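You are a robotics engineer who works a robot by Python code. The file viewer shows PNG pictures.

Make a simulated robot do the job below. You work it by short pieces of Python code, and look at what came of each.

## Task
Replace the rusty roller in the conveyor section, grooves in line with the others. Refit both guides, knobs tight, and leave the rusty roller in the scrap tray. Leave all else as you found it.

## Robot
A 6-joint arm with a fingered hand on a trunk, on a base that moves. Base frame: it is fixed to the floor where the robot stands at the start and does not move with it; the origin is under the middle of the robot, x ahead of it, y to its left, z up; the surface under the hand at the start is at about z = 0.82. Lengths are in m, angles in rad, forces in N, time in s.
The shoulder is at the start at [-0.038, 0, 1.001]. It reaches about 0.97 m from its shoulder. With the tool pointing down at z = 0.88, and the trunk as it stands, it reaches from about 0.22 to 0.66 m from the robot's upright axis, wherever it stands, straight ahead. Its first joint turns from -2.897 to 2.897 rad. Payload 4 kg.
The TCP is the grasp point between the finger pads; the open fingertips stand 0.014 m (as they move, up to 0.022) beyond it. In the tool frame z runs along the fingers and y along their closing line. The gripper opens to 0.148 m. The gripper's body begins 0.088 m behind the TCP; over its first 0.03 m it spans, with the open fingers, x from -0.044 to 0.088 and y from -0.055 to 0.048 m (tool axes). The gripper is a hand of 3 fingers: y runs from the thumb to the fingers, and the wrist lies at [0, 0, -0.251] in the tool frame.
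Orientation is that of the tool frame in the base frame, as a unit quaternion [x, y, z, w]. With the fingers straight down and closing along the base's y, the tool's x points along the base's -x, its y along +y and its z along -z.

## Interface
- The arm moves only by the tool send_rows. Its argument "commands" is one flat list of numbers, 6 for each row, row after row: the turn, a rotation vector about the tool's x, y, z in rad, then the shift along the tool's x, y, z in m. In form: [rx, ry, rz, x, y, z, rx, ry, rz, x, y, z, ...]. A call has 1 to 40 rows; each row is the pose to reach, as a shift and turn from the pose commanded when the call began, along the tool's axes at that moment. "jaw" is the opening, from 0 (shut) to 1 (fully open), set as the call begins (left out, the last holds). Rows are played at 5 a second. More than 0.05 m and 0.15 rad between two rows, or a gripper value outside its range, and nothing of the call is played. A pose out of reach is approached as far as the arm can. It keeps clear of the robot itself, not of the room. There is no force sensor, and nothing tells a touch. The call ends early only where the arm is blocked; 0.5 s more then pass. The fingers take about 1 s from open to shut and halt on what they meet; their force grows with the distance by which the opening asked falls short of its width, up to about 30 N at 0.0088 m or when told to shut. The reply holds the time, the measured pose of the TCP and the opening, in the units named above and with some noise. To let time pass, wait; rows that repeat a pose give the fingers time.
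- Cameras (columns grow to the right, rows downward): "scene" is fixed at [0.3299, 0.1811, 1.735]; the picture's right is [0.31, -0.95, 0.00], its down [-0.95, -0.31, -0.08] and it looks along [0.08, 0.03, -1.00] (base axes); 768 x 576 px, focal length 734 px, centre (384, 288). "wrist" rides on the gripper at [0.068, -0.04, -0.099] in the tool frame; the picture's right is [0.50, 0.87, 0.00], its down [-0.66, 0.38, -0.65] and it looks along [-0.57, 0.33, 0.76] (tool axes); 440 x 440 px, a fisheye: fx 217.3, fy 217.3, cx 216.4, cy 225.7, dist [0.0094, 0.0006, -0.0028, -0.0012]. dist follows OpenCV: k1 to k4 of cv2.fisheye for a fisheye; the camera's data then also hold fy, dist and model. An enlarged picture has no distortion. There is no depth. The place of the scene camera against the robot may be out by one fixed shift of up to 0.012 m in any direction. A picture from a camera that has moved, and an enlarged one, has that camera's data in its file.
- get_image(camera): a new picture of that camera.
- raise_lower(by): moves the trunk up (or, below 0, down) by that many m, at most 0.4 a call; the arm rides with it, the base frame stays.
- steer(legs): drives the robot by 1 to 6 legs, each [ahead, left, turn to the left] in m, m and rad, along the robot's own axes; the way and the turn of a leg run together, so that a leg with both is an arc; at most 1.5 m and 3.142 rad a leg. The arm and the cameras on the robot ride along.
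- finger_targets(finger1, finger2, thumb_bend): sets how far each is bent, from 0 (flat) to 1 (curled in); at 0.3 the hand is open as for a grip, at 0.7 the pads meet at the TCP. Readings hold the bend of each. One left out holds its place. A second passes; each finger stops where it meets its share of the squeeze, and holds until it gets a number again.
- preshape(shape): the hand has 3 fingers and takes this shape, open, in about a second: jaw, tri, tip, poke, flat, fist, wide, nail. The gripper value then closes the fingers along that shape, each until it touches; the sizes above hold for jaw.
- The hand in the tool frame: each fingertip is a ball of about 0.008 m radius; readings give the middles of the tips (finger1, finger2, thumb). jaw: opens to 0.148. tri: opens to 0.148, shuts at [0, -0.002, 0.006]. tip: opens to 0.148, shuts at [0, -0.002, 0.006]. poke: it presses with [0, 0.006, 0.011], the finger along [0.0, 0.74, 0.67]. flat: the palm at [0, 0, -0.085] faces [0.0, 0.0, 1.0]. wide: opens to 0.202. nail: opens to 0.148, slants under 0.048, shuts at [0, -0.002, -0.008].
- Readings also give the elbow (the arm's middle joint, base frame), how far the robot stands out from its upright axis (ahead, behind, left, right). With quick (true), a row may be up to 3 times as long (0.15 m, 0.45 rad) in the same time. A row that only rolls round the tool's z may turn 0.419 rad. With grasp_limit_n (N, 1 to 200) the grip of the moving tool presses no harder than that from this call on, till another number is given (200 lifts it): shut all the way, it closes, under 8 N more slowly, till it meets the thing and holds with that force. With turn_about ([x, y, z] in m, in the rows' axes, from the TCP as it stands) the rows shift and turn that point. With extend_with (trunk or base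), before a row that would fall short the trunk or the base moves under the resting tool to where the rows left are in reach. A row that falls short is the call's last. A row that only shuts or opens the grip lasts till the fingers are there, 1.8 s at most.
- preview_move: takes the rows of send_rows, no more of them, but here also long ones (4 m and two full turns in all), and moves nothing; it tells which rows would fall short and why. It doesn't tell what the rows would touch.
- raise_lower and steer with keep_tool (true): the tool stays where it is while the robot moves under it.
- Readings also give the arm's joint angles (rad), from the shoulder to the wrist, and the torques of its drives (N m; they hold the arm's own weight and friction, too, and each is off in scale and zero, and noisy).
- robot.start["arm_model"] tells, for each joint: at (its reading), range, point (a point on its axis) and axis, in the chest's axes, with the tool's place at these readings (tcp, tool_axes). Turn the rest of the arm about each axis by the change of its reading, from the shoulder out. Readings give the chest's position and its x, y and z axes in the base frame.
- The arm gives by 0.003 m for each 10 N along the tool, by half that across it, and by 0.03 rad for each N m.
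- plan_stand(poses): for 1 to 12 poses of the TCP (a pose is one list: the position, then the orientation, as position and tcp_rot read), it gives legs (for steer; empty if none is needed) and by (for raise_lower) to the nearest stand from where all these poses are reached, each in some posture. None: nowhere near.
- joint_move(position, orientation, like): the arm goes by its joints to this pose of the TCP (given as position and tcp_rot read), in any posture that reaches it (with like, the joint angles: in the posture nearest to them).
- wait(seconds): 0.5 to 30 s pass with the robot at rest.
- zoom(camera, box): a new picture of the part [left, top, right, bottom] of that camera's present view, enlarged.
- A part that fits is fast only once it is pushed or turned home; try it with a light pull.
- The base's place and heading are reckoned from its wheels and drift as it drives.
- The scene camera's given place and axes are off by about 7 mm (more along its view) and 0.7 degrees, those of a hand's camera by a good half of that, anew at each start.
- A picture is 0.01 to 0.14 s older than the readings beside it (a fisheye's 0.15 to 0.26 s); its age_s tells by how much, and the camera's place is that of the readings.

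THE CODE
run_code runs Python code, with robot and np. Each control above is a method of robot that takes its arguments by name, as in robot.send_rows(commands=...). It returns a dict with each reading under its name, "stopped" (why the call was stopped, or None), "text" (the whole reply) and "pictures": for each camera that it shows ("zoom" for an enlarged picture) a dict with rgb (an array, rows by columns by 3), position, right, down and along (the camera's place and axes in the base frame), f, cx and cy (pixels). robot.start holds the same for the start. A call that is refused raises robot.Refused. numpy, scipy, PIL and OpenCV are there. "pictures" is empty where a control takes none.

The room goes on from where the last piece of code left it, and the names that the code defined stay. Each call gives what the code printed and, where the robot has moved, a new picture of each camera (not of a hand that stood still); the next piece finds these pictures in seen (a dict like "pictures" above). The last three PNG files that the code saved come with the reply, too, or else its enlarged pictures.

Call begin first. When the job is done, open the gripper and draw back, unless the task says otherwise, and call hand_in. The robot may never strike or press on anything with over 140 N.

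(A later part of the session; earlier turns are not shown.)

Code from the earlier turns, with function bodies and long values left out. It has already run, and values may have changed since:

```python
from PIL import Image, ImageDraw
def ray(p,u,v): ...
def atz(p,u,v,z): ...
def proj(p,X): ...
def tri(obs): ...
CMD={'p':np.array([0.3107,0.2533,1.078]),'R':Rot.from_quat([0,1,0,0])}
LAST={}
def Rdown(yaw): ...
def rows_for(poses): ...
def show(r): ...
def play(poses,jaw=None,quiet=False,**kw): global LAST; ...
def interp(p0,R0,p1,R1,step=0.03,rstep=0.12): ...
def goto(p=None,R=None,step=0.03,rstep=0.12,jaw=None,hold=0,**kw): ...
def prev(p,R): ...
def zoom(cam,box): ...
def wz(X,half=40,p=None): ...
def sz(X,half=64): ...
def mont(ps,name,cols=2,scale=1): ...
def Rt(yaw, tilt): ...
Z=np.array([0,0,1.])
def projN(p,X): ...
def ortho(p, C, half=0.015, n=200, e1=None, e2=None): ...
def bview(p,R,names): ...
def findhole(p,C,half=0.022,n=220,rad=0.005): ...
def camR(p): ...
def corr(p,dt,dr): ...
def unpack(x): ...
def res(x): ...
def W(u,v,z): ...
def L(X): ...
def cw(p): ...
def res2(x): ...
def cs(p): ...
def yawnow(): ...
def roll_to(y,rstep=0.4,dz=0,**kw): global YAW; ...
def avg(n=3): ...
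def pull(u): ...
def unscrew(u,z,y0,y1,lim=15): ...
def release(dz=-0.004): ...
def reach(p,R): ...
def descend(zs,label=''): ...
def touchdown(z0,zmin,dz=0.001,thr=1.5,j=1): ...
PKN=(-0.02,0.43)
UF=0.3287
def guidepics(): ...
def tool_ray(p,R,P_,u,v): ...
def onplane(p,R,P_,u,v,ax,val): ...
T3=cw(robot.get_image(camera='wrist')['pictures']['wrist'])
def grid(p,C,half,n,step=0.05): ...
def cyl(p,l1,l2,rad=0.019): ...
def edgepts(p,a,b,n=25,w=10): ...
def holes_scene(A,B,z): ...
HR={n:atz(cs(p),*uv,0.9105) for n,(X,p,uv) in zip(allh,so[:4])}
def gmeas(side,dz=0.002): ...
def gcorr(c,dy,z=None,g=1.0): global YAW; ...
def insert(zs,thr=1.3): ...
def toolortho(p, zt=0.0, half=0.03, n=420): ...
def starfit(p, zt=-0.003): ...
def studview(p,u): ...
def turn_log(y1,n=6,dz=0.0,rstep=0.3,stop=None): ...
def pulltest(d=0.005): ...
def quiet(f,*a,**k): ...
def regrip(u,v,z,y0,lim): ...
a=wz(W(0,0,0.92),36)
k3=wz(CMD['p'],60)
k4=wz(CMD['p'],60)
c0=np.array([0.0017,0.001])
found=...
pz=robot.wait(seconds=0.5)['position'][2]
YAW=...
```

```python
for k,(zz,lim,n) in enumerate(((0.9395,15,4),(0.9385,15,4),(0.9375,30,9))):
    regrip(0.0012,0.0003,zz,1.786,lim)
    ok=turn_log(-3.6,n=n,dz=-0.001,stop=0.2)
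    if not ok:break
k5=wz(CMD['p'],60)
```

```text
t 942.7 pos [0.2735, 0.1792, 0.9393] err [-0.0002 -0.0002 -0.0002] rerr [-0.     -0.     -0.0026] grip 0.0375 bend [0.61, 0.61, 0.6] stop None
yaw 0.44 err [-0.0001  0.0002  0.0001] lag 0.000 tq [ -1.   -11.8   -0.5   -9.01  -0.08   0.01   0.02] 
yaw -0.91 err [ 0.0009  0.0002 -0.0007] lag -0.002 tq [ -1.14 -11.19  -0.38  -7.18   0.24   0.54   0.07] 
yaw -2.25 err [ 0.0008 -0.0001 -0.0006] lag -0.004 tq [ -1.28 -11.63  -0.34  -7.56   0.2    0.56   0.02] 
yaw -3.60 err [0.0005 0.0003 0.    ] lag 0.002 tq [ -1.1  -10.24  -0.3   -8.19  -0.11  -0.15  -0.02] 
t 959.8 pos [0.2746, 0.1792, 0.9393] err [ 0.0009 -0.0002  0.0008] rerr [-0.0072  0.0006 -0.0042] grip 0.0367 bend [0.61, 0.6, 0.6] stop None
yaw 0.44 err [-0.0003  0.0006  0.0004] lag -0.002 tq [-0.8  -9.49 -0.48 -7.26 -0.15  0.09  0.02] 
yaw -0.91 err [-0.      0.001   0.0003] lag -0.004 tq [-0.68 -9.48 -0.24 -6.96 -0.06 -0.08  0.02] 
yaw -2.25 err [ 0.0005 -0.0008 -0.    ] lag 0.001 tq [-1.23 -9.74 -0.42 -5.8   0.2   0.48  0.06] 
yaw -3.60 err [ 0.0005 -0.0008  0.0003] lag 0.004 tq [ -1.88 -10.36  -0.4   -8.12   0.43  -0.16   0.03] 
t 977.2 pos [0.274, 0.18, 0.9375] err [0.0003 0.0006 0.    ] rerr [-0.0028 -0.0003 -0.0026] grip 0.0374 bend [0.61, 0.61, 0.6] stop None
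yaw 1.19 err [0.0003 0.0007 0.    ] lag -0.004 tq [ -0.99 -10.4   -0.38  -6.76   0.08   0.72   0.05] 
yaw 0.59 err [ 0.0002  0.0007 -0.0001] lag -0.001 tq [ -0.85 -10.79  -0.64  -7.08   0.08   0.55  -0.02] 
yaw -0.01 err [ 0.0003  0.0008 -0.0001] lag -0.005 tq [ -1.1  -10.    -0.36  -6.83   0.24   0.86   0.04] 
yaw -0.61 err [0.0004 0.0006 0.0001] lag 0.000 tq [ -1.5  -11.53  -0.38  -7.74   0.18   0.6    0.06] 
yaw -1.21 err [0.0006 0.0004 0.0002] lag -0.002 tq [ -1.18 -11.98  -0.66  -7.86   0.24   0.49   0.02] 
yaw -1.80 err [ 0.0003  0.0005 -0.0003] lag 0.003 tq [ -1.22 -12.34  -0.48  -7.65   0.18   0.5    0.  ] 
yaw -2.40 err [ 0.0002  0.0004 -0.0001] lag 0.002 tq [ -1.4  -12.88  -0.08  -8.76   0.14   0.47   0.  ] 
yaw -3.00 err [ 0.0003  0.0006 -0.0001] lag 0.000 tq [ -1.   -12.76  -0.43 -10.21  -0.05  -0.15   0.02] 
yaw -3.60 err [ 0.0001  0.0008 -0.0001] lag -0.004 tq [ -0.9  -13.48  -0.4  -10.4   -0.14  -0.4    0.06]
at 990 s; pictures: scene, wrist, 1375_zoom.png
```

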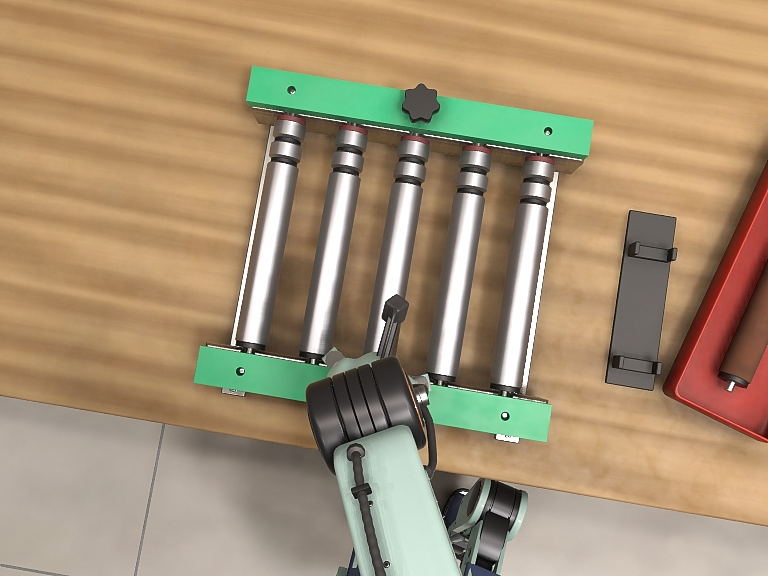

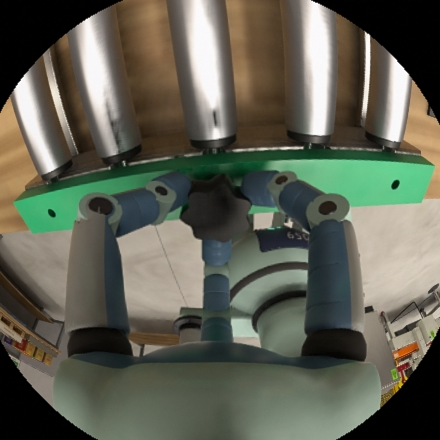

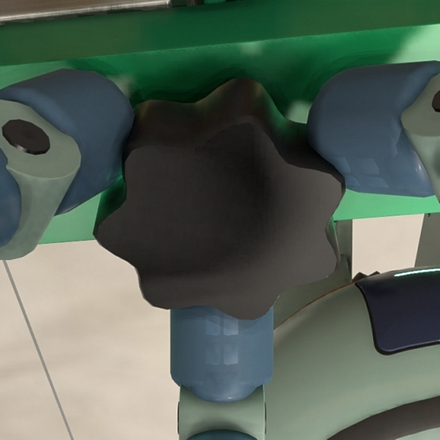

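```python
regrip(0.0012,0.0005,0.9368,1.786,30)
ok=turn_log(-3.6,n=18,dz=-0.0012,rstep=0.15,stop=0.35)
kb=wz(CMD['p'],60)
```

```text
t 999.8 pos [0.2738, 0.1795, 0.937] err [ 0.0001 -0.0001  0.0002] rerr [-0.0031  0.0025  0.0002] grip 0.0404 bend [0.61, 0.61, 0.59] stop None
yaw 1.49 err [0.0002 0.0002 0.0003] lag -0.002 tq [ -1.2  -11.91  -0.29  -9.43  -0.17  -0.26   0.02] 
yaw 1.19 err [0.0003 0.0003 0.0004] lag -0.001 tq [ -1.34 -12.94  -0.5  -10.42  -0.1   -0.15  -0.  ] 
yaw 0.89 err [0.0001 0.0005 0.0005] lag 0.003 tq [ -0.92 -13.24  -0.6   -9.82  -0.03   0.05   0.01] 
yaw 0.59 err [0.0003 0.0005 0.0006] lag 0.001 tq [ -0.98 -12.92  -0.43 -10.44  -0.15  -0.18   0.01] 
yaw 0.29 err [0.0004 0.0006 0.0005] lag 0.003 tq [ -1.17 -13.46  -0.41  -9.73   0.01  -0.04   0.03] 
yaw -0.01 err [0.0004 0.0005 0.0006] lag -0.005 tq [ -1.3  -13.    -0.55  -8.72   0.24   0.56  -0.02] 
yaw -0.31 err [0.0005 0.0004 0.0006] lag -0.003 tq [ -1.2  -13.06  -0.53  -8.94   0.29   0.55  -0.02] 
yaw -0.61 err [0.0006 0.0003 0.0006] lag -0.003 tq [ -1.17 -13.    -0.32  -8.84   0.28   0.48   0.04] 
yaw -0.91 err [0.0007 0.     0.001 ] lag 0.000 tq [ -1.07 -13.04  -0.3   -9.14   0.3    0.62   0.04] 
yaw -1.21 err [ 0.0008 -0.0003  0.0013] lag -0.002 tq [ -1.25 -11.84  -0.27  -8.02   0.3    0.65   0.02] 
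yaw -1.51 err [ 0.0008 -0.0004  0.0014] lag -0.003 tq [ -1.54 -12.84  -0.21  -8.68   0.24   0.55   0.04] 
yaw -1.80 err [ 0.0008 -0.0006  0.0014] lag -0.002 tq [ -1.46 -12.78  -0.44  -8.52   0.24   0.56   0.  ] 
yaw -2.10 err [ 0.0006 -0.0004  0.0013] lag 0.001 tq [ -1.88 -11.69  -0.31  -8.46   0.38   0.19   0.05] 
yaw -2.40 err [ 0.0005 -0.0005  0.0014] lag 0.004 tq [ -1.1  -11.53  -0.28  -7.93   0.26   0.46   0.04] 
yaw -2.70 err [ 0.0006 -0.0005  0.0014] lag 0.004 tq [ -0.66 -11.94  -0.32  -9.09  -0.02  -0.12   0.15] 
yaw -3.00 err [ 0.0006 -0.0001  0.0006] lag 0.008 tq [ -0.88 -12.06  -0.28  -8.65   0.02  -0.16   0.24] 
yaw -3.30 err [0.0003 0.0001 0.0007] lag 0.011 tq [ -1.02 -11.69  -0.47  -8.12   0.28   0.56   0.31] 
yaw -3.60 err [0.0005 0.0004 0.0007] lag 0.013 tq [ -0.61 -11.86  -0.43  -8.8    0.18  -0.1    0.4 ]
at 1023 s; pictures: scene, wrist, 1419_zoom.png
```

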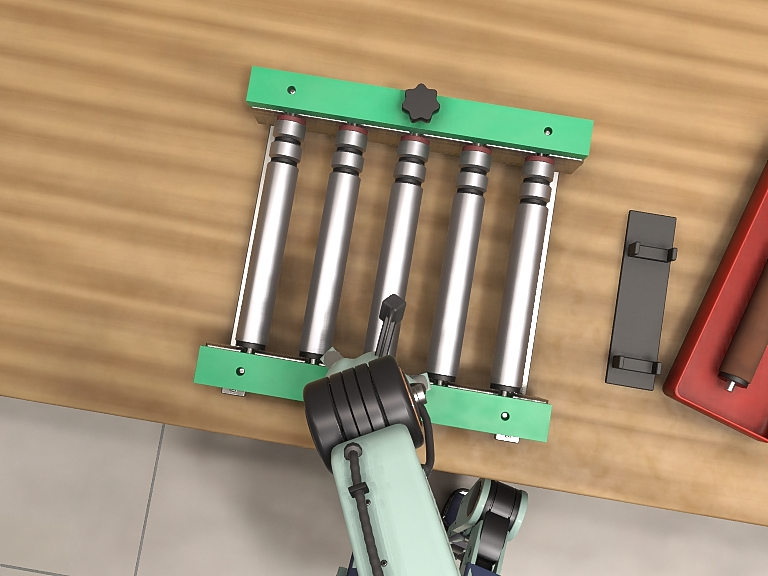

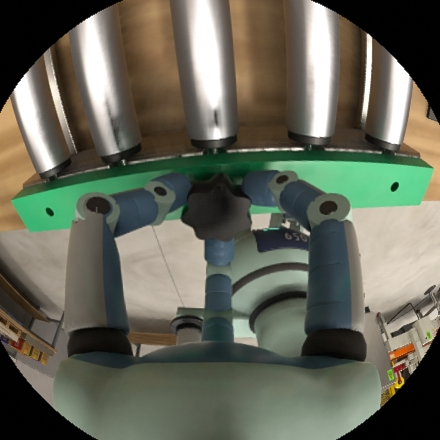

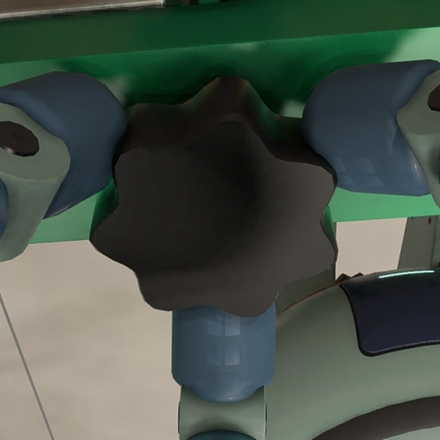

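```python
regrip(0.0012,0.0005,0.9358,YAW+3*0.8976,30)
ims=[wz(CMD['p'],60)]
for k in range(5):
    ok=turn_log(YAW-0.2,n=2,rstep=0.1,stop=0.65)
    ims.append(wz(CMD['p'],60));print(LAST['fingertips'])
    if not ok:break
mont([toolortho(x,-0.003) for x in ims],'m1.png',3)
```

```text
t 1030.2 pos [0.2729, 0.1794, 0.9351] err [-0.0008 -0.0002 -0.0007] rerr [-0.0027 -0.0009 -0.0058] grip 0.0374 bend [0.61, 0.6, 0.6] stop None
yaw -1.01 err [-0.0003 -0.0004 -0.0005] lag 0.006 tq [ -1.54 -11.58  -0.26 -10.04   0.44  -0.76   0.24] 
yaw -1.11 err [-0.0005 -0.0003 -0.0003] lag 0.012 tq [ -0.48 -13.19  -0.45 -10.15   0.1   -0.2    0.47] 
[[0.0236, 0.0111, 0.0054], [-0.0211, 0.0158, 0.004], [-0.0003, -0.0241, 0.0051]]
yaw -1.21 err [-0.0006  0.0001 -0.0003] lag 0.016 tq [ -0.44 -13.25  -0.46 -10.23   0.22  -0.15   0.44] 
yaw -1.31 err [-0.0006  0.0003 -0.0004] lag 0.016 tq [ -0.71 -12.77  -0.3  -10.5    0.16  -0.08   0.48] 
[[0.0216, 0.0118, 0.0051], [-0.0224, 0.0141, 0.0053], [-0.0003, -0.0241, 0.0051]]
yaw -1.41 err [-0.0005  0.0004 -0.0006] lag 0.016 tq [  0.77 -13.36  -0.32 -10.46  -0.29  -0.02   0.57] 
yaw -1.51 err [-0.0004  0.0005 -0.0006] lag 0.023 tq [  0.69 -13.03  -0.5  -10.2   -0.26   0.02   0.6 ] 
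[[0.0211, 0.0122, 0.0046], [-0.0224, 0.0129, 0.0045], [-0.0003, -0.0241, 0.0051]]
yaw -1.61 err [-0.0003  0.0006 -0.0006] lag 0.017 tq [  0.79 -13.    -0.46 -10.02  -0.22   0.02   0.64] 
yaw -1.71 err [-0.0001  0.0006 -0.0006] lag 0.020 tq [  0.72 -13.12  -0.2  -10.17  -0.14   0.06   0.67] 
[[0.0219, 0.0126, 0.0054], [-0.0225, 0.0134, 0.0053], [-0.0003, -0.0241, 0.0051]]
at 1041 s; pictures: scene, wrist, m1.png
```

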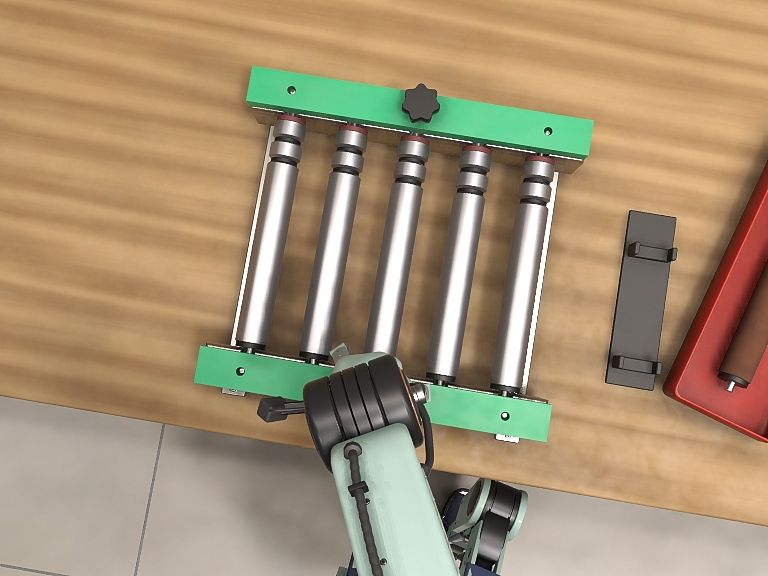

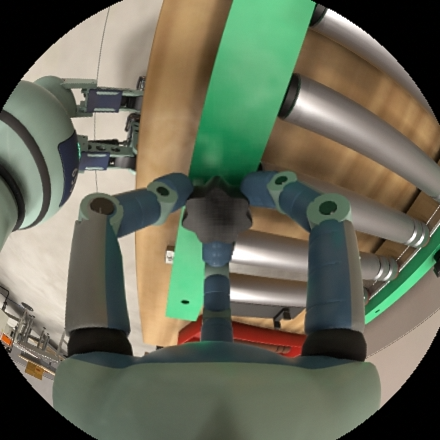

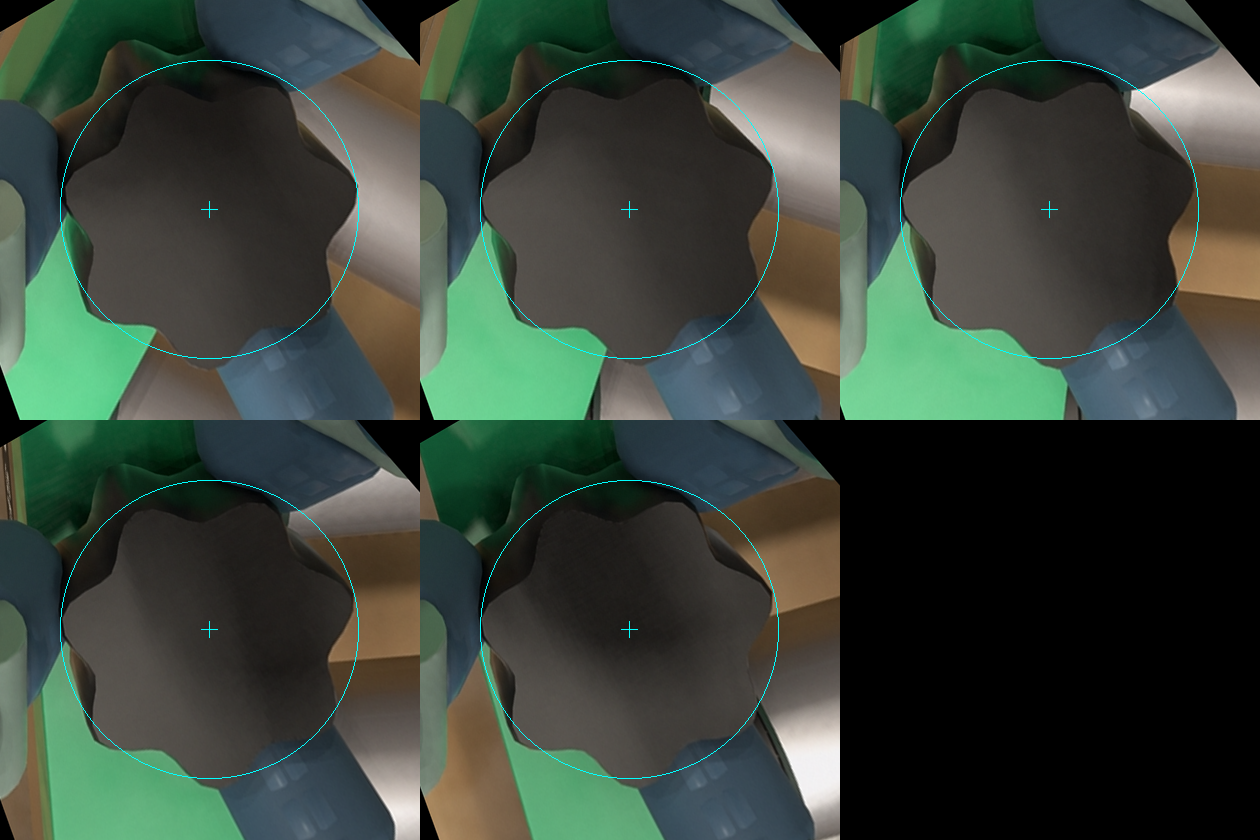

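```python
roll_to(YAW+0.08)
goto(jaw=0.55,hold=4)
goto(W(0.0012,0.0005,1.0),step=0.012)
roll_to(-0.37,jaw=1.0)
goto(W(0.10,-0.40,1.02),step=0.035,hold=3)
T4=robot.get_image(camera='wrist')['pictures']['wrist']
goto(W(0.18,0.0,1.0),step=0.035)
goto(W(0.20,0.0,0.97),hold=3)
fk=wz(W(UF,0,0.91),45)
goto(W(0.0,0.0,1.02),step=0.035)
goto(W(-0.03,0.0,0.985),hold=3)
nk=wz(W(0,0,0.90),55)
goto([0.30,0.48,1.07],Rdown(0),step=0.035,hold=3);YAW=0
HD=np.linalg.norm(HR['fL']-HR['fR']);gmeas('f',0.9105-CMD['p'][2])
HD=np.linalg.norm(HR['nL']-HR['nR']);gmeas('n',0.9105-CMD['p'][2])
mont([Image.fromarray(T3['rgb']),T4,fk,nk],'m1.png',2)
F=zoom('scene',[180,50,620,460]);mont([F],'m2.png',1,1.4)
```

```text
t 1041.3 pos [0.2743, 0.181, 0.9357] err [ 0.0006  0.0014 -0.0001] rerr [0.0001 0.0028 0.0154] grip 0.0366 bend [0.62, 0.6, 0.6] stop None
t 1043.8 pos [0.2734, 0.1795, 0.9368] err [-0.0003 -0.0001  0.001 ] rerr [-0.0027  0.0029 -0.0016] grip 0.0807 bend [0.48, 0.48, 0.48] stop None
t 1045.4 pos [0.2739, 0.1802, 1.0009] err [0.0002 0.0006 0.0009] rerr [-0.0027  0.0029 -0.0016] grip 0.0807 bend [0.48, 0.48, 0.48] stop None
t 1046.6 pos [0.2739, 0.1803, 1.0004] err [0.0002 0.0007 0.0004] rerr [-0.0004 -0.002   0.0058] grip 0.147 bend [0.3, 0.3, 0.31] stop None
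t 1049.6 pos [0.4375, -0.1998, 1.021] err [ 0.0003 -0.0007  0.001 ] rerr [ 0.      0.     -0.0001] grip 0.147 bend [0.3, 0.3, 0.31] stop None
t 1052.5 pos [0.4505, 0.2091, 1.0011] err [0.0004 0.0005 0.0011] rerr [-0.0039  0.0007  0.0019] grip 0.147 bend [0.3, 0.3, 0.31] stop None
t 1053.6 pos [0.4693, 0.2121, 0.9714] err [-0.0006  0.0002  0.0014] rerr [ 0.      0.     -0.0001] grip 0.147 bend [0.3, 0.3, 0.31] stop None
t 1055.3 pos [0.2729, 0.179, 1.0216] err [0.0003 0.0001 0.0016] rerr [-0.0011 -0.0059  0.0019] grip 0.147 bend [0.3, 0.3, 0.31] stop None
t 1056.3 pos [0.2424, 0.1758, 0.9868] err [-0.0006  0.0019  0.0018] rerr [ 0.      0.     -0.0001] grip 0.147 bend [0.3, 0.3, 0.31] stop None
t 1059.0 pos [0.3004, 0.4803, 1.0694] err [ 0.0004  0.0003 -0.0006] rerr [0. 0. 0.] grip 0.147 bend [0.3, 0.3, 0.31] stop None
du -0.0003 dv 0.0006 ztop 0.9105 dyaw 0.0012 [0.56 0.57]
du -0.0008 dv 0.0004 ztop 0.9106 dyaw -0.0000 [0.62 0.6 ]
at 1059 s; pictures: scene, wrist, m1.png, m2.png
```

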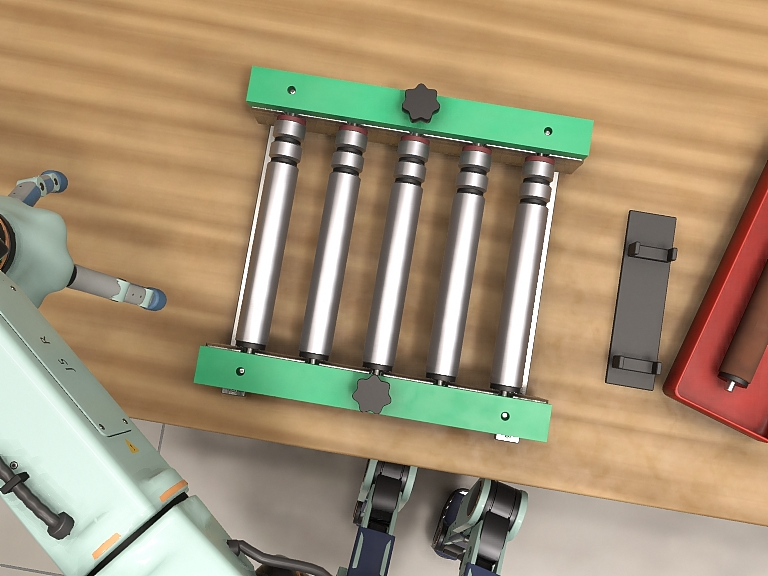

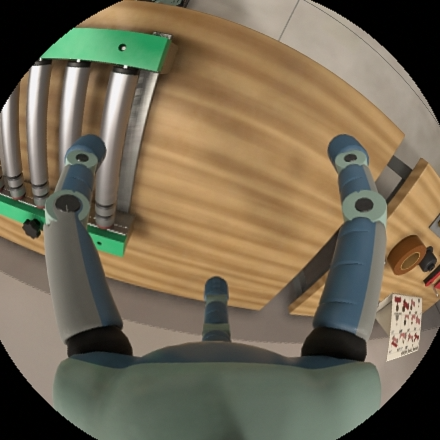

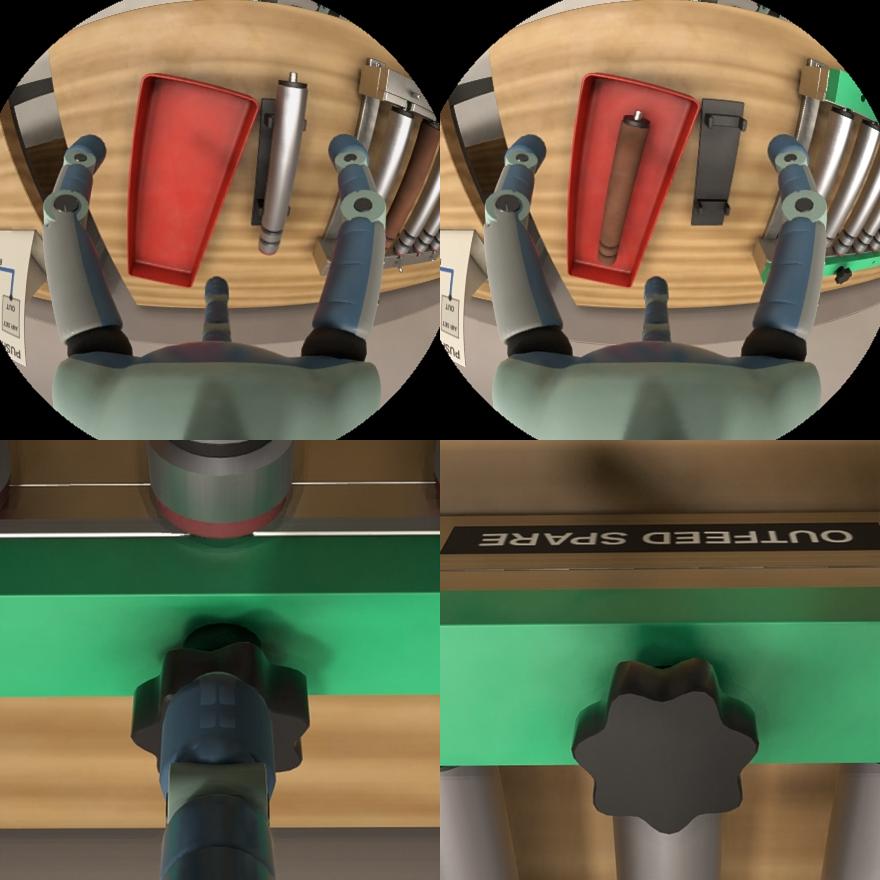

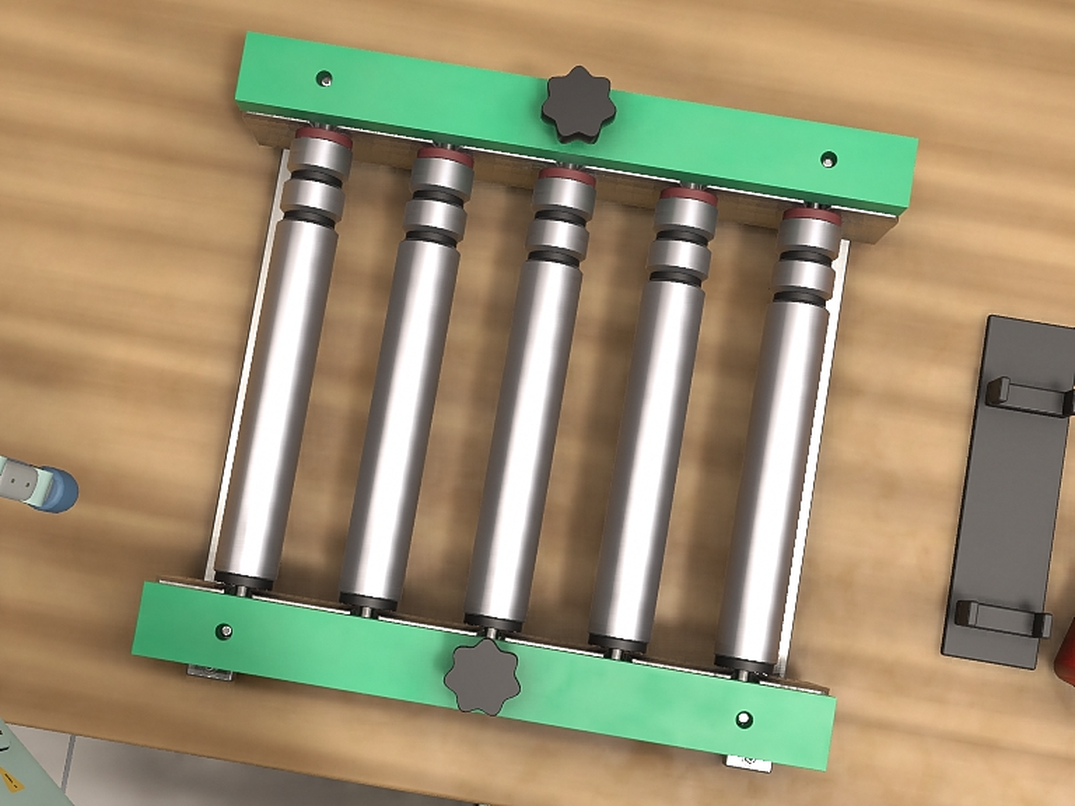

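Request:
hand_in()

```text
Handed in.
```

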